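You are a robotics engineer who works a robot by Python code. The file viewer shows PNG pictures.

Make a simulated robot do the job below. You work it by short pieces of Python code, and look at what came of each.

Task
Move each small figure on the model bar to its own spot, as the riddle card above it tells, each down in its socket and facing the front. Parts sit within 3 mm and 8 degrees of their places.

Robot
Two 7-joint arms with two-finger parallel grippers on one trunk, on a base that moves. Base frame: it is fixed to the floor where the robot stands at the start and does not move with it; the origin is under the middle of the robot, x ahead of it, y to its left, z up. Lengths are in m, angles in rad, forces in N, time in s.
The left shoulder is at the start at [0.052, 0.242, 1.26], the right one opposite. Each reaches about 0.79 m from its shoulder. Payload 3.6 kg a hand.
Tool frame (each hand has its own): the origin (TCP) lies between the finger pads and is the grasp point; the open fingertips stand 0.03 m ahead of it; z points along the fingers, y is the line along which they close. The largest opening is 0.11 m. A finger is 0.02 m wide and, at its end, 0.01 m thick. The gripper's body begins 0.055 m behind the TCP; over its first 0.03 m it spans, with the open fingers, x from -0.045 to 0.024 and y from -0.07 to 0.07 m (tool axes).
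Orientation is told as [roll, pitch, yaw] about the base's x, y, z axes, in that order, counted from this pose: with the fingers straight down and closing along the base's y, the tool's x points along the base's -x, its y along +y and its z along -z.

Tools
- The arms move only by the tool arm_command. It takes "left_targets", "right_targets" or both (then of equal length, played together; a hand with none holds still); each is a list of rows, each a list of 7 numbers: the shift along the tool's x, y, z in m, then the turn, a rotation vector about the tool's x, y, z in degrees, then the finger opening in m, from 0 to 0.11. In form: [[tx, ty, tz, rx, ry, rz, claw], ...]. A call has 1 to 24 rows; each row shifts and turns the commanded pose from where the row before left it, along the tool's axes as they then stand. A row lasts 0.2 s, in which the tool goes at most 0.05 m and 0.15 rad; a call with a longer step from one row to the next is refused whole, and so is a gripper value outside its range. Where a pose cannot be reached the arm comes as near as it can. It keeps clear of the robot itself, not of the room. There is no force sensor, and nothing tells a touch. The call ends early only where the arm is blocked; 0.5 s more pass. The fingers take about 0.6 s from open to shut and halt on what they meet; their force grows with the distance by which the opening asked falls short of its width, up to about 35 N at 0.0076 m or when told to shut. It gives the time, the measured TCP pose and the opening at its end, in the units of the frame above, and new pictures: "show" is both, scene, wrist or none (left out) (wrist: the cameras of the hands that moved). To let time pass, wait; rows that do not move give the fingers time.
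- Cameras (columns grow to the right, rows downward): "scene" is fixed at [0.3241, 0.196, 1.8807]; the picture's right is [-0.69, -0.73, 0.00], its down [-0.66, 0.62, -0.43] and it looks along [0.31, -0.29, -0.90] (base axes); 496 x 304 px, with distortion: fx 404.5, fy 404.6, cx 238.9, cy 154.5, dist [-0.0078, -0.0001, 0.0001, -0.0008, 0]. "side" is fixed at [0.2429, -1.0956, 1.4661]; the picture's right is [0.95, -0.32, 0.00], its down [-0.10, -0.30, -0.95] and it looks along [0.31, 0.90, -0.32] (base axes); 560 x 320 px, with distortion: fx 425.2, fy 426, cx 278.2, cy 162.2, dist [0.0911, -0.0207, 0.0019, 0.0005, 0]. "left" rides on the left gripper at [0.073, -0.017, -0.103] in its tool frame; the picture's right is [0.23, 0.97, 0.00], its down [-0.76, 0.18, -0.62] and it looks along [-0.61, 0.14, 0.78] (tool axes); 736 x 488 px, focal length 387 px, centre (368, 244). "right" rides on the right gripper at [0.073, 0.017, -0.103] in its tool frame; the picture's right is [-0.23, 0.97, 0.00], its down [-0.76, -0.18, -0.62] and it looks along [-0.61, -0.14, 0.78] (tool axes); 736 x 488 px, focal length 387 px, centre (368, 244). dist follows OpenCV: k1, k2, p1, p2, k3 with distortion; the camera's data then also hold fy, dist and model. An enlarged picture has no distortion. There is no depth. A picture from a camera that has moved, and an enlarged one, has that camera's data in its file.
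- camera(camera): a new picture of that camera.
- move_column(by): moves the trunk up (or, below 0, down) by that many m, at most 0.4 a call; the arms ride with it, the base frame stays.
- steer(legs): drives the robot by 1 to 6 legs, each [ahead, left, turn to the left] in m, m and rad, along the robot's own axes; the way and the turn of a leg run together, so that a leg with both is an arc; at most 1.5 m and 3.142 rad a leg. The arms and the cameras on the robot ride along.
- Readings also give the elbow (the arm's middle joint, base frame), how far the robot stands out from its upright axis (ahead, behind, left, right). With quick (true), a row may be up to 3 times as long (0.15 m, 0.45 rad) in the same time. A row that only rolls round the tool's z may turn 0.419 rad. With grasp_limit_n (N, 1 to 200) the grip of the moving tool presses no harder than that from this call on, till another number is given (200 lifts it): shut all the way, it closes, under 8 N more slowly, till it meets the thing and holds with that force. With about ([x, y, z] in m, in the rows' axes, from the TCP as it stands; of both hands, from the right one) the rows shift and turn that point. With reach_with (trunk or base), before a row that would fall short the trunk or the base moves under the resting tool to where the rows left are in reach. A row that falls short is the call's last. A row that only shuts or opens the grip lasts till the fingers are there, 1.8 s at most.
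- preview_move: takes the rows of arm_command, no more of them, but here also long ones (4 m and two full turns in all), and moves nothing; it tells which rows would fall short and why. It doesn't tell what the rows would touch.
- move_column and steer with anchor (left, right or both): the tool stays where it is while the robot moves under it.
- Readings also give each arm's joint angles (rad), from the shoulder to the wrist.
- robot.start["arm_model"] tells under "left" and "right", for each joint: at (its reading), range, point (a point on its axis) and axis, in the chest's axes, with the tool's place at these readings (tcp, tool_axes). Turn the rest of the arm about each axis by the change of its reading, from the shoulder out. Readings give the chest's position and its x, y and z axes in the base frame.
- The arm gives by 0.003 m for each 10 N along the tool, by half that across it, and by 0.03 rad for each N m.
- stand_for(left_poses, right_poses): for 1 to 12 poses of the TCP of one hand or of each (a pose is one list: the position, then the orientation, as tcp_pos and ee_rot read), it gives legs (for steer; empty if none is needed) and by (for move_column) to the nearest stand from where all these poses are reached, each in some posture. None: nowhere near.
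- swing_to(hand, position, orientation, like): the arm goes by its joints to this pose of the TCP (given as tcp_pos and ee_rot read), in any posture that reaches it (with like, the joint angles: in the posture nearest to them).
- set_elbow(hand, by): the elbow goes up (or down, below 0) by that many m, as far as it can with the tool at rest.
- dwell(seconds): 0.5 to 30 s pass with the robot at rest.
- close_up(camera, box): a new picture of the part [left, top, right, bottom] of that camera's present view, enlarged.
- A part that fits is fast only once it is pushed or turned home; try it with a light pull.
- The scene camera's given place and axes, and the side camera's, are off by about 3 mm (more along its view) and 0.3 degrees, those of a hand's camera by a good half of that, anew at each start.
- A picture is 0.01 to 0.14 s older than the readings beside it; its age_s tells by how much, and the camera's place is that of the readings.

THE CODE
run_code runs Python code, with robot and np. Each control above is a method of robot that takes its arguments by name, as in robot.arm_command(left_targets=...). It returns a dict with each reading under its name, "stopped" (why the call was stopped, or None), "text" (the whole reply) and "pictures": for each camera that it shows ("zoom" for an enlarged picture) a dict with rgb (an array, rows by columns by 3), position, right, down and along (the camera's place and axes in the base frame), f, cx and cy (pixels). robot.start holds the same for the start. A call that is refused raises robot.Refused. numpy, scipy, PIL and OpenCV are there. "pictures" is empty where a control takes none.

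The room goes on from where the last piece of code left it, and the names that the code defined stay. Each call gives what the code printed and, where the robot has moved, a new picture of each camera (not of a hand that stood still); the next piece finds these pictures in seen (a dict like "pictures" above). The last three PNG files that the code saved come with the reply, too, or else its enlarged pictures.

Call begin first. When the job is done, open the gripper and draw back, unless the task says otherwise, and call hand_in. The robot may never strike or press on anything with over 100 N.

Request:
begin()

```text
The code runs in /workdir/runs/start0.
clock: 0.0
left_tcp_pos: [0.3043, 0.172, 1.2632]
left_ee_rot: [-0.001, 0.003, 0.001]
left_width: 0.11
left_joint angles: [2.115, 0.801, -1.342, 2.201, -1.791, 2.267, -2.449]
left_elbow: [0.262, 0.4458, 1.3712]
right_tcp_pos: [0.3311, -0.1066, 1.2271]
right_ee_rot: [-0.001, 0.001, 0.0]
right_width: 0.1099
right_joint angles: [2.014, 0.583, -1.396, 2.107, -1.861, 2.14, -2.297]
right_elbow: [0.3086, -0.3866, 1.3613]
trunk travel left (down, up): [-0.375, 0.388]
robot x, y, heading: [-0.0002, -0.0017, 0.001]
stands out: [0.395, 0.27, 0.514, 0.454]
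chest position: [0.0328, 0.0007, 1.2612]
chest axes: [[0.996, 0.0, -0.0891], [0.0, 1.0, 0.0], [0.0891, 0.0, 0.996]]
at 0 s; pictures: scene, right, left, side
```

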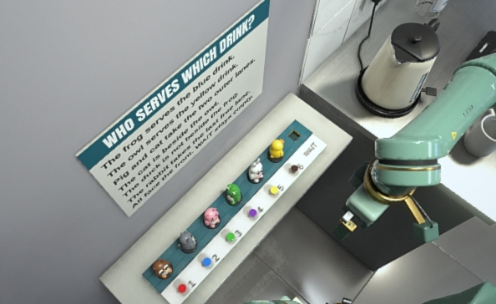

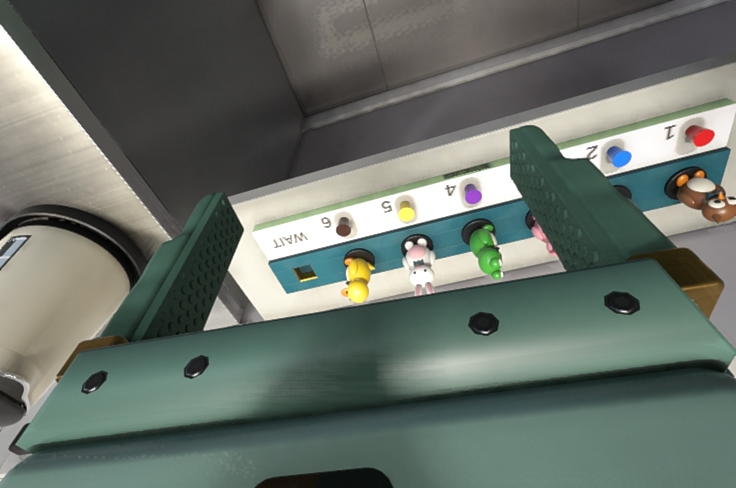

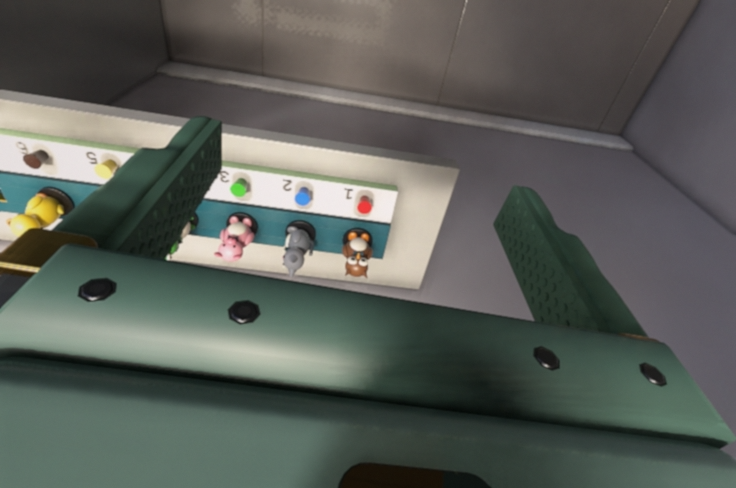

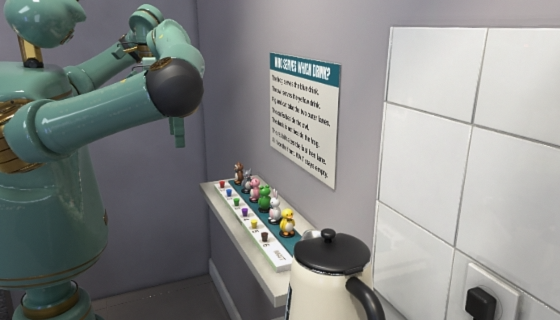

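```python
from PIL import Image
def save(p,name): Image.fromarray(np.asarray(p['rgb']).astype(np.uint8)).save(name)
r=robot.close_up(camera='scene',box=[70,0,290,220]); save(r['pictures']['zoom'],'a.png'); print(r['pictures']['zoom']['rgb'].shape)
r=robot.close_up(camera='side',box=[250,45,360,195]); save(r['pictures']['zoom'],'b.png')
r=robot.close_up(camera='scene',box=[130,110,330,304]); save(r['pictures']['zoom'],'c.png')
print({k:v for k,v in r['pictures']['zoom'].items() if k!='rgb'})
print(robot.start.keys())
print(robot.start['arm_model'])
```

```text
(305, 496, 3)
{'position': array([0.3241, 0.196 , 1.8807]), 'right': array([-0.6874, -0.7263,  0.    ]), 'down': array([-0.6571,  0.622 , -0.4258]), 'along': array([ 0.3093, -0.2927, -0.9048]), 'f': 635.6, 'cx': 261.7, 'cy': 69.8, 'age_s': 0.034}
dict_keys(['stopped', 'text', 'clock', 'left_tcp_pos', 'left_ee_rot', 'left_width', 'left_joint angles', 'left_elbow', 'right_tcp_pos', 'right_ee_rot', 'right_width', 'right_joint angles', 'right_elbow', 'trunk travel left (down, up)', 'robot x, y, heading', 'stands out', 'chest position', 'chest axes', 'pictures', 'arm_model'])
{'left': {'at': [2.11604, 0.80128, -1.34286, 2.20069, -1.79018, 2.26788, -2.44957], 'range': [[-1.15192, 2.96706], [-0.40143, 2.56563], [-2.56563, 2.56563], [0.03491, 2.51327], [-2.86234, 2.86234], [-2.86234, 2.86234], [-3.00197, 3.00197]], 'point': [[0.0194, 0.1736, 0.0002], [0.0194, 0.2417, 0.0002], [0.0751, 0.3089, 0.034], [0.219, 0.446, 0.1291], [0.2448, 0.3618, 0.169], [0.2523, 0.1717, 0.2154], [0.2572, 0.1716, 0.1606]], 'axis': [[0.0, -1.0, 0.0], [-0.519, 0.0, 0.8548], [-0.5947, -0.7183, -0.3611], [0.6443, -0.1572, -0.7485], [-0.0383, 0.9708, -0.2368], [0.505, 0.6684, 0.5461], [-0.0885, 0.0013, 0.9961]], 'slides': [False, False, False, False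, False, False, False], 'tcp': [0.2691, 0.1715, 0.0261], 'tool_axes': [[-0.9961, -0.0019, -0.0885], [-0.0018, 1.0, -0.0015], [0.0885, -0.0013, -0.9961]]}, 'right': {'at': [2.01446, 0.58259, -1.39644, 2.10696, -1.86104, 2.13908, -2.29598], 'range': [[-1.15192, 2.96706], [-0.40143, 2.56563], [-2.56563, 2.56563], [0.03491, 2.51327], [-2.86234, 2.86234], [-2.86234, 2.86234], [-3.00197, 3.00197]], 'point': [[0.0194, -0.1737, 0.0002], [0.0194, -0.2418, 0.0002], [0.09, -0.2933, 0.0338], [0.2668, -0.3895, 0.1235], [0.2892, -0.2999, 0.1523], [0.2836, -0.1064, 0.182], [0.2885, -0.1064, 0.1272]], 'axis': [[0.0, -1.0, 0.0], [0.4297, 0.0, -0.903], [0.754, -0.5503, 0.3588], [-0.5094, -0.1449, 0.8482], [-0.0287, 0.988, 0.1516], [-0.6017, 0.574, -0.5555], [0.0885, 0.0002, -0.9961]], 'slides': [False, False, False, False, False, False, False], 'tcp': [0.3004, -0.1064, -0.0073], 'tool_axes': [[-0.9961, -0.0007, -0.0885], [-0.0007, 1.0, 0.0001], [0.0885, 0.0002, -0.9961]]}}
at 0 s; pictures: a.png, b.png, c.png
```

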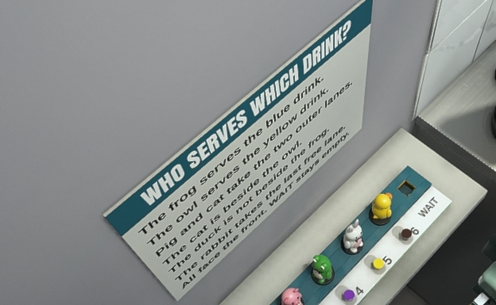

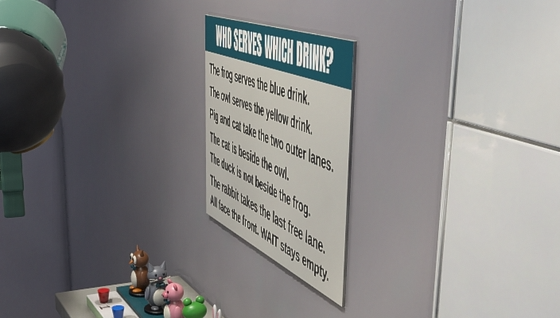

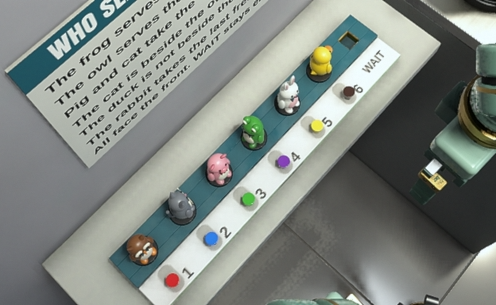

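```python
r=robot.close_up(camera='side',box=[205,150,315,275]); save(r['pictures']['zoom'],'a.png')
r=robot.close_up(camera='right',box=[250,180,520,330]); save(r['pictures']['zoom'],'b.png')
r=robot.close_up(camera='left',box=[190,160,410,300]); save(r['pictures']['zoom'],'c.png')
```

```text
at 0 s; pictures: a.png, b.png, c.png
```

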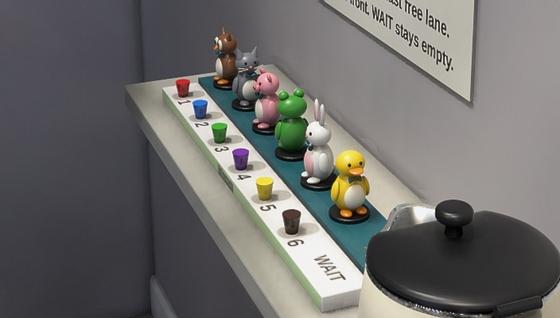

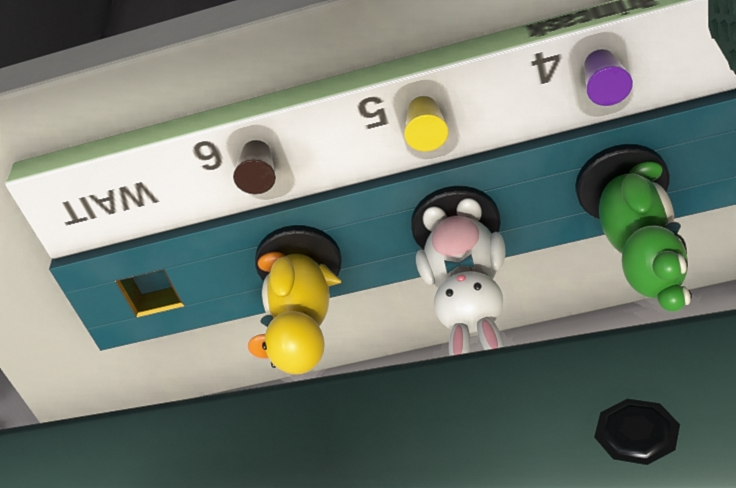

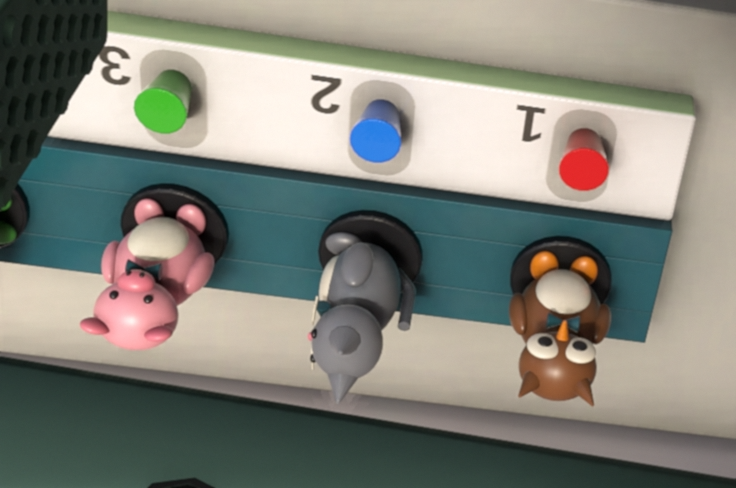

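```python
r=robot.close_up(camera='scene',box=[140,200,240,300]); save(r['pictures']['zoom'],'a.png')
r=robot.close_up(camera='scene',box=[215,115,325,215]); save(r['pictures']['zoom'],'b.png')
r=robot.close_up(camera='side',box=[262,70,345,190]); save(r['pictures']['zoom'],'c.png')
```

```text
at 0 s; pictures: a.png, b.png, c.png
```

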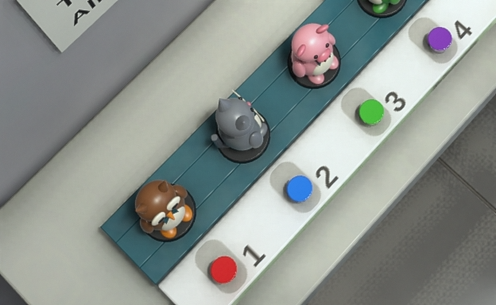

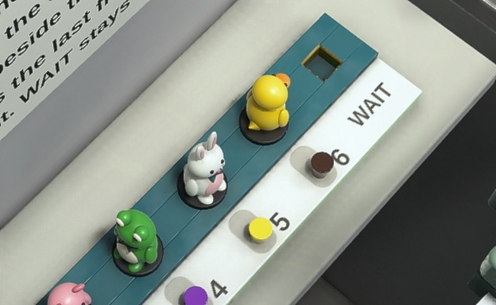

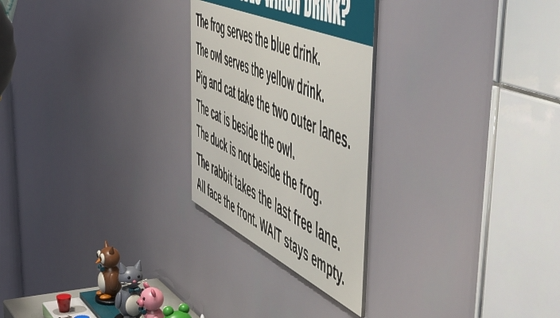

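```python
import cv2
from scipy.spatial.transform import Rotation as Rot
def ray(p,u,v):
    fy=p.get('fy',p['f'])
    x=(u-p['cx'])/p['f']; y=(v-p['cy'])/fy
    if p.get('dist') is not None:
        K=np.array([[p['f'],0,p['cx']],[0,fy,p['cy']],[0,0,1.]])
        x,y=cv2.undistortPoints(np.array([[[u,v]]],float),K,np.array(p['dist'],float))[0,0]
    d=np.array(p['along'])+x*np.array(p['right'])+y*np.array(p['down'])
    return np.array(p['position'],float),d/np.linalg.norm(d)
def tri(rs):
    A=np.zeros((3,3));b=np.zeros(3)
    for o,d in rs:
        M=np.eye(3)-np.outer(d,d);A+=M;b+=M@o
    X=np.linalg.solve(A,b)
    return X,[round(float(np.linalg.norm(np.cross(X-o,d)))*1000,1) for o,d in rs]
def onz(p,u,v,z):
    o,d=ray(p,u,v); return o+d*(z-o[2])/d[2]
def proj(p,X):
    X=np.array(X,float)-np.array(p['position'])
    z=X@np.array(p['along'])
    return np.array([p['cx']+p['f']*(X@np.array(p['right']))/z,p['cy']+p.get('fy',p['f'])*(X@np.array(p['down']))/z])
np.set_printoptions(precision=4,suppress=True,linewidth=150)
Z={}
for n,c,b in [('s1','scene',[140,200,240,300]),('s2','scene',[215,115,325,215]),('d','side',[205,150,315,275]),('r','right',[250,180,520,330]),('l','left',[190,160,410,300])]:
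    Z[n]=robot.close_up(camera=c,box=b)['pictures']['zoom']
    print(n,{k:v for k,v in Z[n].items() if k!='rgb'})
cups={1:[('s1',223,269),('l',584,167),('d',183,82)],2:[('s1',299,189),('l',376,139),('d',200,103)],3:[('s1',371,112),('l',161,110),('d',219,126)],
4:[('s1',440,39),('r',609,85),('d',241,151)],5:[('s2',260,229),('r',426,132),('d',265,181)],6:[('s2',322,162),('r',254,175),('d',292,214)]}
for k,v in cups.items(): print(k,*tri([ray(Z[n],u,w) for n,u,w in v]))
```

```text
s1 {'position': array([0.3241, 0.196 , 1.8807]), 'right': array([-0.6874, -0.7263,  0.    ]), 'down': array([-0.6571,  0.622 , -0.4258]), 'along': array([ 0.3093, -0.2927, -0.9048]), 'f': 1234.0, 'cx': 397.1, 'cy': -139.0, 'age_s': 0.034}
s2 {'position': array([0.3241, 0.196 , 1.8807]), 'right': array([-0.6874, -0.7263,  0.    ]), 'down': array([-0.6571,  0.622 , -0.4258]), 'along': array([ 0.3093, -0.2927, -0.9048]), 'f': 1234.0, 'cx': 153.0, 'cy': 120.3, 'age_s': 0.034}
d {'position': array([ 0.2429, -1.0956,  1.4661]), 'right': array([ 0.9464, -0.323 ,  0.    ]), 'down': array([-0.1034, -0.3031, -0.9473]), 'along': array([ 0.306 ,  0.8966, -0.3203]), 'f': 1092.4, 'cx': 326.5, 'cy': 31.1, 'age_s': 0.086}
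r {'position': array([ 0.2593, -0.0897,  1.3288]), 'right': array([0.2258, 0.9742, 0.0016]), 'down': array([ 0.7627, -0.1777,  0.6219]), 'along': array([ 0.6061, -0.1392, -0.7831]), 'f': 1054.5, 'cx': 321.7, 'cy': 214.0, 'age_s': 0.017}
l {'position': array([0.231 , 0.1565, 1.3668]), 'right': array([-0.2298,  0.9732,  0.0009]), 'down': array([0.7611, 0.1792, 0.6233]), 'along': array([ 0.6065,  0.1439, -0.7819]), 'f': 1294.2, 'cx': 595.5, 'cy': 290.8, 'age_s': 0.016}
1 [0.4931 0.212  0.952 ] [2.5, 3.1, 1.0]
2 [0.4982 0.1341 0.9523] [2.2, 2.8, 1.0]
3 [0.5035 0.0562 0.9529] [2.0, 2.5, 0.9]
4 [ 0.5084 -0.0241  0.9544] [2.0, 1.6, 0.5]
5 [ 0.5143 -0.1016  0.9537] [2.0, 1.9, 0.2]
6 [ 0.5198 -0.1794  0.9539] [1.5, 1.5, 0.3]
at 0 s; pictures: 013_zoom.png, 014_zoom.png, 015_zoom.png
```

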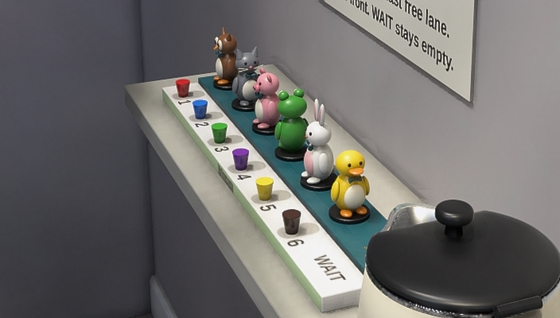

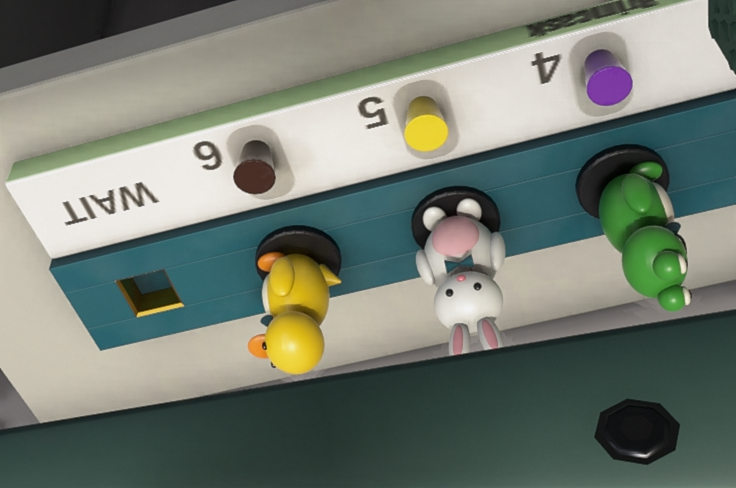

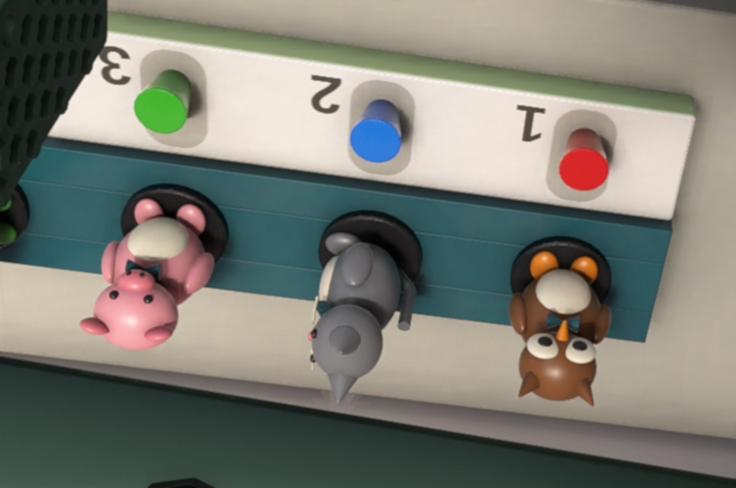

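```python
def T(*a): return tri([ray(Z[n],u,w) for n,u,w in a])
print('teal back right',T(('s2',326,13),('r',101,350)))
print('teal front right',T(('s2',378,53),('r',51,268)))
print('white front right top',T(('s2',422,95),('r',6,182),('d',324,296)))
print('teal back left',T(('s1',101,229),('l',646,341),('d',199,76)))
print('white front left',T(('l',695,114),('d',163,87)))
print('socket BR',T(('s2',320,44),('r',135,318)))
print('socket BL',T(('s2',301,64),('r',184,307)))
print('socket FL',T(('s2',323,82),('r',167,269)))
print('socket FR',T(('s2',342,62),('r',117,280)))
print('duck head',T(('s2',269,92),('r',295,345),('d',349,164)))
print('rabbit head',T(('s2',206,160),('r',469,304),('d',318,135)))
print('frog head',T(('s2',133,230),('r',655,260),('d',292,108)))
print('pig head',T(('s1',313,44),('l',135,310),('d',267,86)))
print('cat head',T(('s1',236,118),('l',347,341),('d',248,65)))
print('owl head',T(('s1',160,203),('l',557,367),('d',226,44)))
print('rabbit ear',T(('s2',213,134),('d',322,103)))
S=robot.start['pictures']
print({k:v for k,v in S['scene'].items() if k!='rgb'})
print('card TL',tri([ray(S['scene'],76,156),ray(S['side'],270,53)]))
print('card BL',tri([ray(S['scene'],129,217),ray(S['side'],270,146)]))
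print('card BR',tri([ray(S['scene'],262,93),ray(S['side'],334,190)]))
print('shelf back left',tri([ray(S['scene'],99,279),ray(Z['d'],271,65),ray(S['left'],419,289)]))
print('shelf front left',tri([ray(Z['d'],125,86),ray(S['left'],459,169)]))
print('kettle knob',tri([ray(S['scene'],417,38),ray(S['side'],328,233)]))
```

```text
teal back right (array([ 0.6143, -0.2867,  0.9486]), [0.8, 0.8])
teal front right (array([ 0.5568, -0.2908,  0.9476]), [0.8, 0.8])
white front right top (array([ 0.5108, -0.2972,  0.9334]), [4.4, 2.5, 2.2])
teal back left (array([0.554 , 0.2569, 0.9533]), [19.6, 14.8, 33.6])
white front left (array([0.4743, 0.2541, 0.9308]), [0.5, 0.5])
socket BR (array([ 0.5973, -0.2619,  0.9475]), [1.5, 1.5])
socket BL (array([ 0.595 , -0.2355,  0.9482]), [1.5, 1.5])
socket FL (array([ 0.5705, -0.2368,  0.9468]), [1.1, 1.1])
socket FR (array([ 0.5727, -0.2632,  0.9457]), [1.1, 1.1])
duck head (array([ 0.5813, -0.1755,  0.9978]), [1.5, 2.9, 1.7])
rabbit head (array([ 0.5746, -0.0975,  0.997 ]), [1.9, 3.0, 1.6])
frog head (array([ 0.5709, -0.0174,  0.9953]), [1.6, 2.1, 0.8])
pig head (array([0.5632, 0.0591, 0.9951]), [2.7, 3.6, 1.5])
cat head (array([0.5606, 0.1367, 0.9946]), [3.0, 4.0, 1.7])
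owl head (array([0.5514, 0.2149, 0.9978]), [4.1, 5.2, 2.4])
rabbit ear (array([ 0.5755, -0.1035,  1.0334]), [1.1, 1.1])
{'position': array([0.3241, 0.196 , 1.8807]), 'right': array([-0.6874, -0.7263,  0.    ]), 'down': array([-0.6571,  0.622 , -0.4258]), 'along': array([ 0.3093, -0.2927, -0.9048]), 'f': 404.5, 'cx': 238.9, 'cy': 154.5, 'fy': 404.6, 'dist': array([-0.0078, -0.0001,  0.0001, -0.0008,  0.    ]), 'model': 'radial', 'age_s': 0.034}
card TL (array([0.6575, 0.1973, 1.3626]), [0.2, 0.2])
card BL (array([0.6555, 0.1967, 1.0644]), [0.4, 0.4])
card BR (array([ 0.6849, -0.221 ,  1.0652]), [1.6, 1.6])
shelf back left (array([0.6479, 0.3385, 0.9146]), [3.1, 3.4, 6.0])
shelf front left (array([0.4347, 0.3274, 0.9102]), [1.0, 1.0])
kettle knob (array([ 0.5097, -0.5517,  1.1448]), [1.7, 1.7])
at 0 s; pictures: none, as the robot has not moved
```

```python
R0=np.diag([-1.,1,-1])
def RM(rpy): return Rot.from_euler('xyz',rpy).as_matrix()@R0
def RY(deg,pitch=0,roll=0): return RM([np.radians(roll),np.radians(pitch),np.radians(deg)])
state=dict(robot.start)
def upd(r):
    for k,v in r.items():
        if k not in('pictures',): state[k]=v
    return r
def pose(h): return np.array(state[h+'_tcp_pos'],float),RM(state[h+'_ee_rot'])
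def mkrows(p0,Ra,p1,Rb,w,step=0.03,ast=0.12,n=None):
    rv=Rot.from_matrix(Ra.T@Rb).as_rotvec()
    if n is None: n=max(1,int(np.ceil(np.linalg.norm(p1-p0)/step)),int(np.ceil(np.linalg.norm(rv)/ast)))
    rows=[];Rc=Ra.copy()
    for i in range(n):
        d=Rc.T@((p1-p0)/n)
        rows.append([*map(float,d),*map(float,np.degrees(rv/n)),float(w)])
        Rc=Rc@Rot.from_rotvec(rv/n).as_matrix()
    return rows
yw=np.radians(3.9)
for h in('left','right'):
  for nm,ps in dict(l1=[0.552,0.215,0.99,0,0,yw],l2p=[0.558,0.137,0.99,0,0,yw+1.57],l4m=[0.569,-0.019,0.99,0,0,yw-1.57],l6=[0.58,-0.175,0.99,0,0,yw],l6p=[0.58,-0.175,0.99,0,0,yw+1.57],W=[0.585,-0.253,0.99,0,0,yw]).items():
    p0,Ra=pose(h)
    r=robot.preview_move(**{h+'_targets':mkrows(p0,Ra,np.array(ps[:3]),RM(ps[3:]),0.06,n=10)})
    print(h,nm,r['text'][:400])
P=[[0.552,0.215,0.99,0,0,yw],[0.552,0.215,1.1,0,0,yw],[0.558,0.137,0.99,0,0,yw+1.57],[0.569,-0.019,0.99,0,0,yw-1.57],[0.58,-0.175,0.99,0,0,yw+1.57],[0.585,-0.253,0.99,0,0,yw]]
print(robot.stand_for(right_poses=P)['text'])
print(robot.stand_for(left_poses=P)['text'])
print(onz(S['left'],625,143,0),onz(S['left'],165,65,0), onz(S['right'],303,120,0))
```

```text
left l1 every row is in reach
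left l2p every row is in reach
left l4m left hand would fall short: row 5, 6, 7, 8, 9, 10 (row 5: joint 7 at its end (1 is at the shoulder); short by 0.016 m and 0.07 rad; another posture of the arm reaches the last pose; with reach_with the robot looks for a place from which the rows are in reach)
left l6 left hand would fall short: row 9, 10 (row 9: joint 2 at its end (1 is at the shoulder); short by 0.039 m and 0.0 rad; no clear posture reaches the last pose from here; it does with the base 0.071 m ahead and -0.071 to the left and the trunk moved by -0.15; with reach_with the robot looks for a place from which the rows are in reach)
left l6p left hand would fall short: row 9, 10 (row 9: joint 2 at its end (1 is at the shoulder); short by 0.039 m and 0.122 rad; no clear posture reaches the last pose from here; it does with the base 0.071 m ahead and -0.071 to the left and the trunk moved by -0.15; with reach_with the robot looks for a place from which the rows are in reach)
left W left hand would fall short: row 8, 9, 10 (row 8: joint 2 at its end (1 is at the shoulder); short by 0.043 m and 0.0 rad; no clear posture reaches the last pose from here; it does with the base 0.141 m ahead and -0.141 to the left; with reach_with the robot looks for a place from which the rows are in reach)
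right l1 right hand would fall short: row 8, 9, 10 (row 8: joint 2 at its end (1 is at the shoulder); short by 0.014 m and 0.0 rad; no clear posture reaches the last pose from here; it does with the base 0.071 m ahead and 0.071 to the left and the trunk moved by -0.15; with reach_with the robot looks for a place from which the rows are in reach)
right l2p right hand would fall short: row 5, 6, 7, 8, 9, 10 (row 5: joint 7 at its end (1 is at the shoulder); short by 0.017 m and 0.07 rad; the last pose is in reach with the trunk moved by -0.2 m; with reach_with the robot looks for a place from which the rows are in reach)
right l4m every row is in reach
right l6 every row is in reach
right l6p right hand would fall short: row 4, 5, 6, 7, 8, 9, 10 (row 4: joint 7 at its end (1 is at the shoulder); short by 0.009 m and 0.052 rad; another posture of the arm reaches the last pose; with reach_with the robot looks for a place from which the rows are in reach)
right W right hand would fall short: row 10 (row 10: joint 7 at its end (1 is at the shoulder); short by 0.015 m and 0.017 rad; another posture of the arm reaches the last pose; with reach_with the robot looks for a place from which the rows are in reach)
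legs: [[0.15, 0.15, 0.0]]
by: 0.0
legs: [[0.15, -0.15, 0.0], [0.0, 0.0, -0.262]]
by: 0.0
[0.6003 1.2333 0.    ] [ 0.7095 -0.4176  0.    ] [ 0.6969 -0.4222  0.    ]
at 0 s; pictures: scene, side
```

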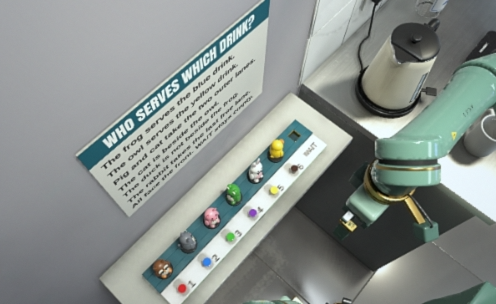

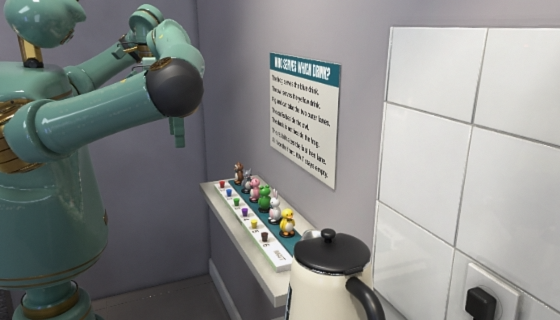

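```python
r=upd(robot.steer(legs=[[0.09,0.19,0.0]])); print(r['text'])
tests=dict(l1=[0.552,0.215,0.99,0,0,yw],l1u=[0.552,0.215,1.12,0,0,yw],l2m=[0.558,0.137,0.99,0,0,yw-1.57],l2p=[0.558,0.137,0.99,0,0,yw+1.57],l4m=[0.569,-0.019,0.99,0,0,yw-1.57],l4p=[0.569,-0.019,0.99,0,0,yw+1.57],l6=[0.58,-0.175,0.99,0,0,yw],l6p=[0.58,-0.175,0.99,0,0,yw+1.57],l6m=[0.58,-0.175,0.99,0,0,yw-1.57],W=[0.585,-0.253,0.99,0,0,yw],Wm=[0.585,-0.253,0.99,0,0,yw-1.57])
def reach(h='right'):
  for nm,ps in tests.items():
    p0,Ra=pose(h)
    r=robot.preview_move(**{h+'_targets':mkrows(p0,Ra,np.array(ps[:3]),RM(ps[3:]),0.06,n=10)})
    print(h,nm,r['text'][:300])
reach()
```

```text
clock: 2.2
left_tcp_pos: [0.3933, 0.3615, 1.2629]
left_ee_rot: [-0.001, 0.003, -0.001]
left_width: 0.11
left_joint angles: [2.115, 0.801, -1.342, 2.201, -1.791, 2.267, -2.449]
left_elbow: [0.3506, 0.6392, 1.37]
right_tcp_pos: [0.4204, 0.0851, 1.2269]
right_ee_rot: [-0.001, 0.001, 0.0]
right_width: 0.1099
right_joint angles: [2.014, 0.583, -1.396, 2.107, -1.861, 2.14, -2.295]
right_elbow: [0.3982, -0.197, 1.3613]
trunk travel left (down, up): [-0.375, 0.388]
robot x, y, heading: [0.0942, 0.1944, -0.002]
stands out: [0.395, 0.319, 0.513, 0.454]
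chest position: [0.1228, 0.1904, 1.2621]
chest axes: [[0.996, -0.0013, -0.0889], [0.0013, 1.0, 0.0004], [0.0889, -0.0006, 0.996]]
right l1 every row is in reach
right l1u every row is in reach
right l2m every row is in reach
right l2p right hand would fall short: row 6, 7, 8, 9, 10 (row 6: joint 7 at its end (1 is at the shoulder); short by 0.026 m and 0.157 rad; another posture of the arm reaches the last pose; with reach_with the robot looks for a place from which the rows are in reach)
right l4m every row is in reach
right l4p right hand would fall short: row 5, 6, 7, 8, 9, 10 (row 5: joint 7 at its end (1 is at the shoulder); short by 0.015 m and 0.105 rad; another posture of the arm reaches the last pose; with reach_with the robot looks for a place from which the rows are in reach)
right l6 every row is in reach
right l6p right hand would fall short: row 4, 5, 6, 7, 8, 9, 10 (row 4: joint 7 at its end (1 is at the shoulder); short by 0.018 m and 0.087 rad; another posture of the arm reaches the last pose; with reach_with the robot looks for a place from which the rows are in reach)
right l6m every row is in reach
right W right hand would fall short: row 9, 10 (row 9: joint 3, 7 at its end (1 is at the shoulder); short by 0.043 m and 0.0 rad; another posture of the arm reaches the last pose; with reach_with the robot looks for a place from which the rows are in reach)
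right Wm every row is in reach
at 2 s; pictures: scene, right, left, side
```

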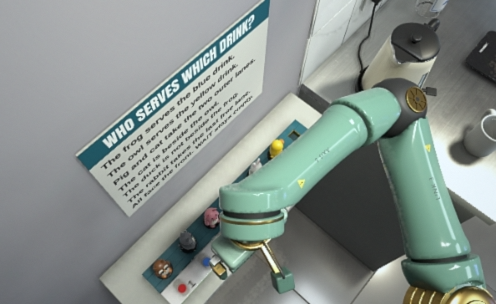

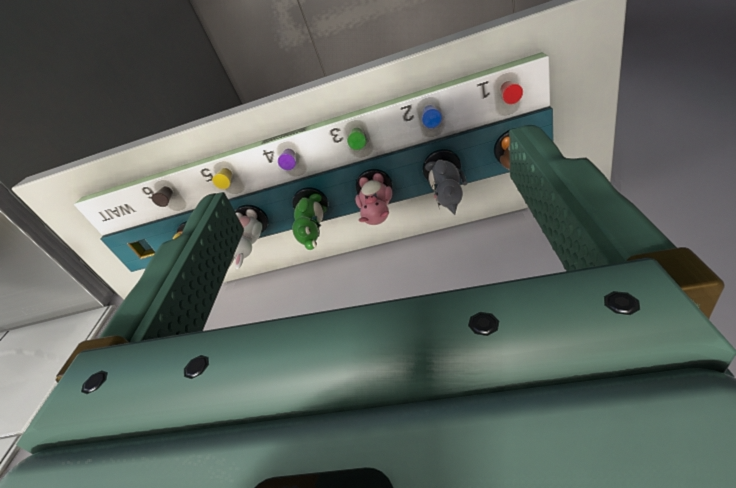

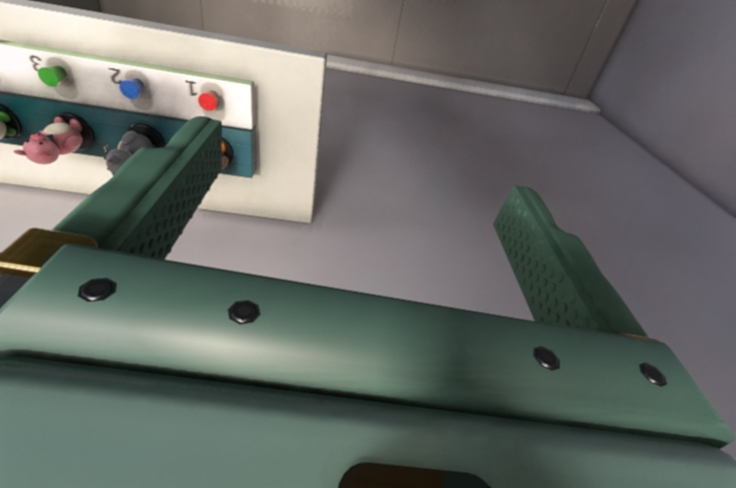

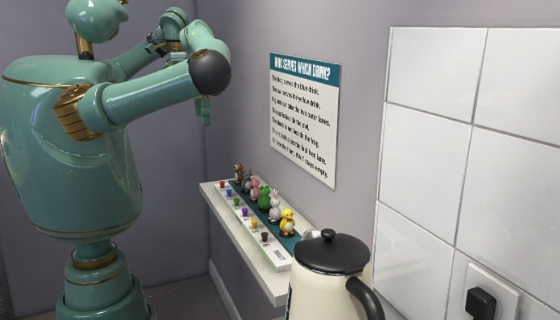

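```python
from scipy.optimize import least_squares
AM=robot.start['arm_model']
def fk(h,q,chest=None,allp=False):
    m=AM[h]; Rc=np.eye(3); t=np.zeros(3); pts=[]
    for i in range(7):
        a=np.array(m['axis'][i]);a=a/np.linalg.norm(a);p=np.array(m['point'][i])
        pts.append(Rc@p+t)
        Ri=Rot.from_rotvec(a*(q[i]-m['at'][i])).as_matrix()
        t=Rc@(p-Ri@p)+t; Rc=Rc@Ri
    p=Rc@np.array(m['tcp'])+t; Rt=Rc@np.array(m['tool_axes']).T
    cp,ca=chest if chest else (np.array(state['chest position']),np.array(state['chest axes']).T)
    if allp: return ca@p+cp,ca@Rt,[ca@x+cp for x in pts]
    return ca@p+cp,ca@Rt
print(fk('right',state['right_joint angles']),pose('right'))
def ik(h,p,Rm,q0,chest=None):
    rg=np.array(AM[h]['range'])
    def f(q):
        a,b=fk(h,q,chest); return np.r_[a-p,0.2*Rot.from_matrix(b@Rm.T).as_rotvec(),1e-4*(q-q0)]
    s=least_squares(f,np.clip(q0,rg[:,0]+1e-3,rg[:,1]-1e-3),bounds=(rg[:,0],rg[:,1]),max_nfev=60)
    return s.x,np.linalg.norm(s.fun[:6])
rng=np.random.default_rng(0); rg=np.array(AM['right']['range'])
for nm in ['l2p','l6','l6p','W']:
    ps=tests[nm]; sols=[]
    for k in range(25):
        q,e=ik('right',np.array(ps[:3]),RM(ps[3:]),rng.uniform(rg[:,0],rg[:,1]))
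        if e<1e-3: sols.append(q)
    print(nm)
    for q in sorted(sols,key=lambda q:(q[5]>0,q[1])): print(np.round(q,2),np.round(fk('right',q,allp=True)[2][3],2))
```

```text
(array([0.4211, 0.0834, 1.2281]), array([[-1.    ,  0.0023, -0.0012],
       [ 0.0023,  1.    ,  0.0006],
       [ 0.0012,  0.0004, -1.    ]])) (array([0.4204, 0.0851, 1.2269]), array([[-1.   , -0.   , -0.001],
       [-0.   ,  1.   , -0.001],
       [ 0.001, -0.001, -1.   ]]))
l2p
[ 0.94  0.13 -0.83  1.58  1.98 -2.79  0.55] [ 0.39 -0.07  1.07]
[ 1.03  0.2  -0.97  1.58  1.92 -2.54  0.43] [ 0.4  -0.09  1.09]
[ 1.03  0.2  -0.97  1.58  1.92 -2.53  0.43] [ 0.4  -0.09  1.09]
[ 2.06  0.07 -2.41  1.58 -1.29  0.97  2.37] [ 0.44 -0.05  1.36]
[ 0.92  0.11 -0.8   1.58  2.56  2.86  1.14] [ 0.39 -0.06  1.06]
[ 1.24  0.3  -1.26  1.58 -2.73  2.16  1.93] [ 0.42 -0.12  1.14]
l6
[ 1.9   0.95 -2.18  1.59  2.1  -1.37  0.88] [ 0.34 -0.29  1.29]
[ 1.39  1.02 -1.45  1.59  1.98 -1.76  1.04] [ 0.32 -0.3   1.21]
[-0.9   2.56  0.23  1.59  2.54 -0.84  0.46] [ 0.38 -0.22  1.38]
[ 1.12 -0.4   1.05  1.59  1.23  2.31  1.23] [0.4  0.05 1.12]
[ 1.84 -0.4   2.09  1.59  1.02  1.33  1.59] [0.44 0.05 1.3 ]
[ 1.05 -0.36  0.96  1.59  1.23  2.43  1.19] [0.4  0.04 1.1 ]
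[ 2.01 -0.28  2.36  1.59  0.87  1.08  1.75] [0.44 0.01 1.35]
[ 2.06 -0.23  2.45  1.59  0.8   0.99  1.82] [ 0.43 -0.    1.36]
[ 0.73  0.64 -0.31  1.59  2.75  2.73  2.18] [ 0.32 -0.23  1.07]
[ 2.09  0.84 -2.5   1.59 -1.57  1.16 -3.  ] [ 0.35 -0.27  1.33]
[ 0.9   0.86 -0.69  1.59 -2.86  2.26  2.71] [ 0.31 -0.28  1.13]
[ 0.9   0.86 -0.7   1.59 -2.86  2.26  2.71] [ 0.31 -0.28  1.13]
[ 1.17  0.99 -1.12  1.59 -2.47  1.95  2.97] [ 0.32 -0.3   1.18]
l6p
[ 0.9  -0.22  0.69  1.59  0.58 -2.86 -1.13] [ 0.38 -0.    1.06]
[ 0.83  0.8  -0.57  1.59  1.91 -2.39 -0.32] [ 0.31 -0.27  1.11]
[ 0.87  0.84 -0.63  1.59  1.91 -2.32 -0.34] [ 0.31 -0.27  1.12]
[-0.94  2.46  0.37  1.59  2.39 -0.95 -0.98] [ 0.37 -0.24  1.37]
[ 1.12 -0.4   1.05  1.59  1.23  2.31 -0.34] [0.4  0.05 1.12]
[ 1.12 -0.4   1.05  1.59  1.23  2.32 -0.34] [0.4  0.05 1.12]
[ 1.93 -0.34  2.23  1.59  0.95  1.19  0.1 ] [0.44 0.03 1.32]
[ 2.01 -0.28  2.36  1.59  0.87  1.07  0.18] [0.44 0.01 1.35]
[ 0.73  0.64 -0.31  1.59  2.75  2.73  0.61] [ 0.32 -0.23  1.07]
[ 1.28  1.01 -1.3   1.59 -2.35  1.85  1.47] [ 0.32 -0.3   1.2 ]
[ 1.29  1.01 -1.31  1.59 -2.35  1.84  1.47] [ 0.32 -0.3   1.2 ]
[ 1.65  1.02 -1.81  1.59 -2.05  1.57  1.61] [ 0.33 -0.3   1.25]
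[-0.91  2.53  0.27  1.59 -1.11  0.87  1.62] [ 0.38 -0.22  1.38]
W
[ 1.9  -0.12  2.2   1.42 -1.61 -1.22 -0.85] [ 0.45 -0.04  1.32]
[ 1.94 -0.09  2.28  1.42 -1.71 -1.15 -0.84] [ 0.45 -0.05  1.33]
[ 2.02 -0.01  2.42  1.42 -1.93 -1.03 -0.8 ] [ 0.44 -0.07  1.35]
[ 0.8   0.84 -0.42  1.42  1.84 -2.37  0.99] [ 0.3  -0.28  1.11]
[ 1.21 -0.21  1.17  1.42  1.27  2.21  1.21] [ 0.43 -0.01  1.14]
[ 0.87  0.92 -0.59  1.42 -2.86  2.23  2.5 ] [ 0.3  -0.29  1.13]
[ 0.87  0.92 -0.59  1.42 -2.86  2.23  2.5 ] [ 0.3  -0.29  1.13]
[ 2.06  0.94 -2.49  1.42 -1.55  1.23  3.  ] [ 0.33 -0.29  1.32]
[ 1.05  1.02 -0.91  1.42 -2.55  2.    2.69] [ 0.3  -0.31  1.17]
[ 1.6   1.09 -1.75  1.42 -2.04  1.6   2.92] [ 0.31 -0.32  1.25]
[ 1.49  1.1  -1.59  1.42 -2.13  1.67  2.89] [ 0.31 -0.32  1.23]
[-0.91  2.52  0.08  1.42 -0.83  0.87  2.82] [ 0.37 -0.23  1.38]
[-0.9   2.57  0.03  1.42 -0.73  0.84  2.77] [ 0.38 -0.22  1.38]
at 2 s; pictures: none, as the robot has not moved
```

```python
def go(h,p,Rm,w=None,step=0.03,ast=0.12,show=None,n=None,**kw):
    p0,Ra=pose(h)
    if w is None: w=W[h]
    W[h]=w
    rows=mkrows(p0,Ra,np.array(p,float),Rm,w,step,ast,n)
    for i in range(0,len(rows),24):
        a={h+'_targets':rows[i:i+24]}
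        if show and i+24>=len(rows): a['show']=show
        r=upd(robot.arm_command(**a,**kw))
        if r['stopped']: print('STOPPED',r['stopped']); break
    p1,Rb=pose(h)
    print(h,'at',p1,'err mm',np.round((p1-np.array(p))*1000,1),'rot',np.round(np.degrees(state[h+'_ee_rot']),1),'w',state[h+'_width'],'q',np.round(state[h+'_joint angles'],2))
    return r
W={'left':0.11,'right':0.11}
q0=np.array(state['right_joint angles'])
for tgt in ([0.42,0.0,1.2],[0.42,-0.1,1.18],[0.38,-0.05,1.18]):
    q1,e=ik('right',np.array(tgt),RY(0),np.array([1.5,0.8,-1.3,2.0,1.9,-2.1,1.3]))
    print(tgt,q1,e,fk('right',q1,allp=True)[2][3])
    for s in np.linspace(0,1,9):
        p,Rm,pts=fk('right',q0+(q1-q0)*s,allp=True); print('  ',p,Rm[:,2],pts[5])
```

```text
[0.42, 0.0, 1.2] [ 2.1861  0.8867 -1.674   2.2535  2.6596 -1.956   1.9939] 3.3542651086299217e-06 [ 0.333  -0.2752  1.3682]
   [0.4211 0.0834 1.2281] [-0.0012  0.0006 -1.    ] [0.4214 0.0834 1.4181]
   [0.3667 0.137  1.2444] [-0.2923  0.3344 -0.896 ] [0.4223 0.0735 1.4147]
   [0.3303 0.1907 1.3048] [-0.4874  0.6699 -0.5602] [0.4229 0.0634 1.4113]
   [0.3515 0.227  1.3812] [-0.378   0.9151 -0.1405] [0.4233 0.0531 1.4079]
   [0.4276 0.232  1.4191] [0.0222 0.9968 0.0771] [0.4233 0.0426 1.4044]
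   [0.5081 0.2013 1.3864] [ 0.4474  0.8911 -0.0764] [0.423  0.032  1.4009]
   [0.5355 0.1425 1.3043] [ 0.5948  0.6377 -0.4895] [0.4224 0.0214 1.3974]
   [0.4942 0.0705 1.2287] [ 0.3834  0.3152 -0.8681] [0.4214 0.0107 1.3938]
   [ 0.42 -0.    1.2 ] [ 0.      0.0001 -1.    ] [0.4201 0.     1.39  ]
[0.42, -0.1, 1.18] [ 1.9148  1.2275 -1.4363  2.2854  2.6955 -2.2498  1.9061] 1.0461426262990342e-07 [ 0.2684 -0.3357  1.2975]
   [0.4211 0.0834 1.2281] [-0.0012  0.0006 -1.    ] [0.4214 0.0834 1.4181]
   [0.3736 0.1351 1.2484] [-0.2833  0.4003 -0.8715] [0.4274 0.0591 1.4141]
   [0.3507 0.1819 1.3202] [-0.426   0.7738 -0.469 ] [0.4317 0.0349 1.4093]
   [0.3928 0.1965 1.4045] [-0.2174  0.9761  0.0033] [0.4341 0.011  1.4039]
   [0.4853 0.1667 1.4358] [0.266  0.9431 0.1994] [ 0.4347 -0.0126  1.3979]
   [0.563  0.1034 1.3847] [ 0.6813  0.7312 -0.0354] [ 0.4335 -0.0355  1.3914]
   [0.5687 0.0294 1.2873] [ 0.7263  0.4592 -0.5115] [ 0.4307 -0.0578  1.3846]
   [ 0.5038 -0.0396  1.2086] [ 0.4086  0.2093 -0.8884] [ 0.4262 -0.0793  1.3774]
   [ 0.42 -0.1   1.18] [ 0.      0.0001 -1.    ] [ 0.4201 -0.1     1.37  ]
[0.38, -0.05, 1.18] [ 2.0263  1.1256 -1.5003  2.4389  2.7044 -2.1083  2.0675] 8.00143980105112e-07 [ 0.2907 -0.3208  1.3199]
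   [0.4211 0.0834 1.2281] [-0.0012  0.0006 -1.    ] [0.4214 0.0834 1.4181]
   [0.3644 0.1335 1.2451] [-0.2924  0.3634 -0.8845] [0.42   0.0645 1.4132]
   [0.3268 0.1812 1.3097] [-0.4769  0.7112 -0.5166] [0.4174 0.0461 1.4079]
   [0.3497 0.2067 1.389 ] [-0.3373  0.9388 -0.0701] [0.4138 0.0282 1.4023]
   [0.4266 0.1984 1.4229] [0.0924 0.9859 0.1396] [0.409  0.011  1.3963]
   [0.5009 0.1572 1.3801] [ 0.5137  0.8564 -0.0524] [ 0.4032 -0.0055  1.3901]
   [0.5145 0.0937 1.2889] [ 0.6214  0.6049 -0.4979] [ 0.3964 -0.0212  1.3836]
   [0.4597 0.0208 1.2101] [ 0.374   0.2994 -0.8778] [ 0.3887 -0.036   1.3769]
   [ 0.38 -0.05  1.18] [ 0.      0.0001 -1.    ] [ 0.3801 -0.05    1.37  ]
at 2 s; pictures: none, as the robot has not moved
```

```python
go('left',[0.36,0.55,1.26],RY(0),step=0.04)
go('right',[0.38,0.0,1.22],RY(0),step=0.04)
q1,e=ik('right',np.array([0.39,-0.05,1.18]),RY(0),np.array([1.5,0.8,-1.3,2.0,1.9,-2.1,1.3])); print(q1)
try:
    r=upd(robot.swing_to(hand='right',position=[0.39,-0.05,1.18],orientation=[0,0,0],like=list(map(float,q1)))); print(r['text'])
except robot.Refused as e: print('refused',e)
```

```text
left at [0.3679 0.5119 1.2612] err mm [  7.9 -38.1   1.2] rot [ 0.1 -0.2  0. ] w 0.11 q [ 2.96  1.27 -2.24  2.28 -1.77  2.29 -3.02]
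right at [ 0.3805 -0.0011  1.2193] err mm [ 0.5 -1.1 -0.7] rot [0.1 0.1 0. ] w 0.1099 q [ 2.04  0.91 -1.36  2.35 -1.8   2.18 -2.4 ]
[ 2.0456  1.1169 -1.5302  2.4028  2.6921 -2.1029  2.0337]
clock: 10.8
left_tcp_pos: [0.3665, 0.512, 1.2614]
left_ee_rot: [0.002, -0.003, 0.0]
left_width: 0.11
left_joint angles: [2.951, 1.279, -2.236, 2.285, -1.773, 2.283, -3.005]
left_elbow: [0.1904, 0.7237, 1.3679]
right_tcp_pos: [0.3899, -0.0497, 1.1802]
right_ee_rot: [0.001, -0.001, -0.002]
right_width: 0.1099
right_joint angles: [2.061, 1.117, -1.569, 2.407, 2.662, -2.068, 2.012]
right_elbow: [0.2881, -0.3192, 1.3244]
trunk travel left (down, up): [-0.375, 0.388]
robot x, y, heading: [0.0941, 0.1943, -0.002]
stands out: [0.357, 0.319, 0.606, 0.57]
chest position: [0.1217, 0.1909, 1.2644]
chest axes: [[0.9962, -0.0013, -0.0868], [0.0013, 1.0, 0.0], [0.0868, -0.0001, 0.9962]]
at 11 s; pictures: scene, right, left, side
```

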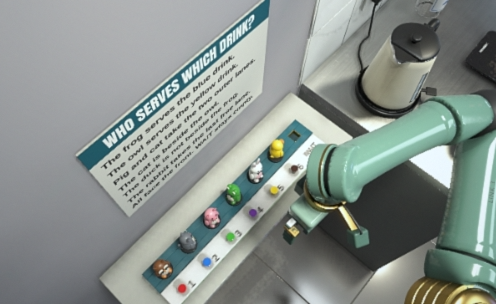

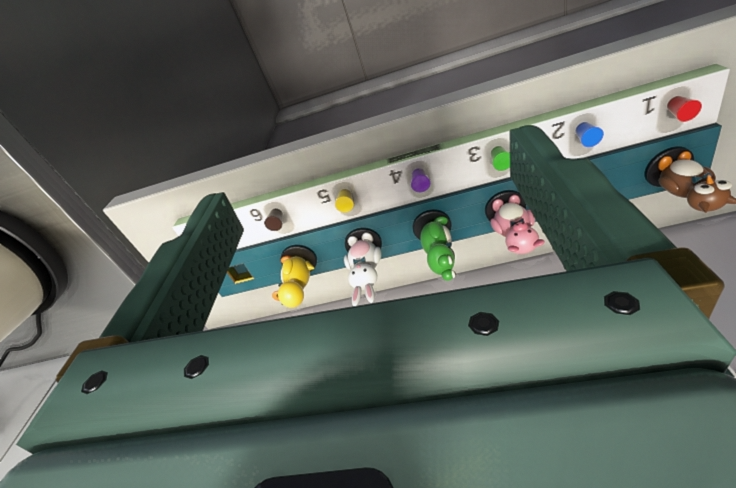

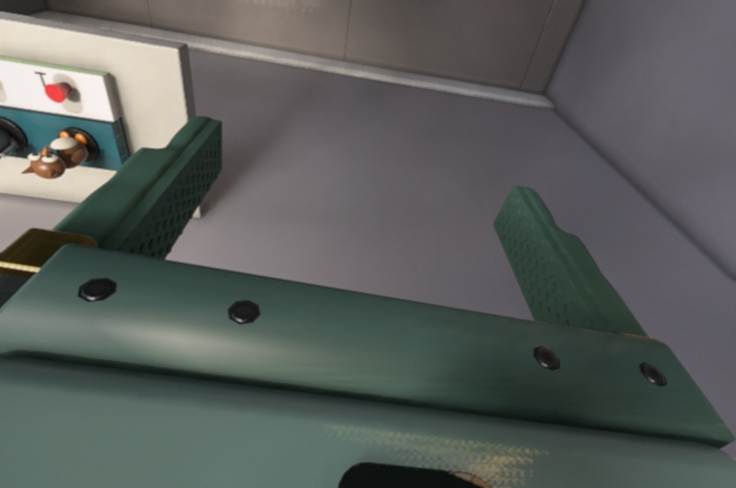

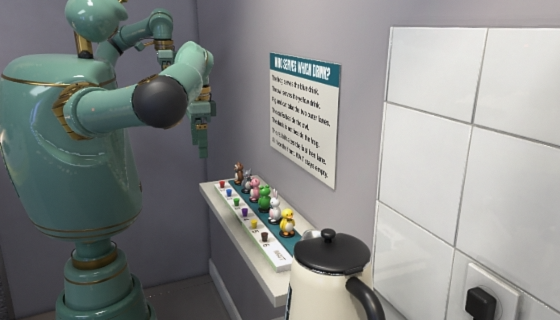

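```python
reach()
V={}
for i,(y,x) in enumerate([(-0.24,0.53),(-0.12,0.52),(0.0,0.515),(0.12,0.505),(0.22,0.50)]):
    go('right',[x,y,1.12],RY(3.9))
    V[i]=robot.camera(camera='right')['pictures']['right']
    if i in(0,2,4): save(V[i],f'v{i}.png')
print({k:v for k,v in V[0].items() if k!='rgb'})
```

```text
right l1 every row is in reach
right l1u every row is in reach
right l2m every row is in reach
right l2p every row is in reach
right l4m every row is in reach
right l4p every row is in reach
right l6 every row is in reach
right l6p every row is in reach
right l6m every row is in reach
right W every row is in reach
right Wm every row is in reach
right at [ 0.5297 -0.2411  1.1187] err mm [-0.3 -1.1 -1.3] rot [-0.2  0.1  4. ] w 0.1099 q [ 1.74  1.27 -1.52  1.72  2.32 -2.09  1.1 ]
right at [ 0.5194 -0.1183  1.1213] err mm [-0.6  1.7  1.3] rot [-0.4  0.   3.8] w 0.1099 q [ 1.78  1.09 -1.56  1.94  2.35 -2.05  1.47]
right at [ 0.5149 -0.0002  1.1213] err mm [-0.1 -0.2  1.3] rot [0.3 0.  3.8] w 0.1099 q [ 1.81  0.8  -1.6   1.97  2.34 -1.95  1.74]
right at [0.5059 0.1201 1.1199] err mm [ 0.9  0.1 -0.1] rot [0.3 0.1 3.9] w 0.1099 q [ 1.83  0.45 -1.61  1.86  2.33 -1.88  1.94]
right at [0.5001 0.2195 1.1199] err mm [ 0.1 -0.5 -0.1] rot [-0.1  0.1  4.2] w 0.1099 q [ 1.83  0.14 -1.62  1.64  2.33 -1.86  2.01]
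{'position': array([ 0.4582, -0.2281,  1.2224]), 'right': array([ 0.1592,  0.9873, -0.0038]), 'down': array([ 0.7726, -0.1222,  0.6231]), 'along': array([ 0.6146, -0.1021, -0.7822]), 'f': 386.8, 'cx': 368.0, 'cy': 244.0, 'age_s': 0.028}
at 19 s; pictures: scene, right, side, v0.png, v2.png, v4.png
```

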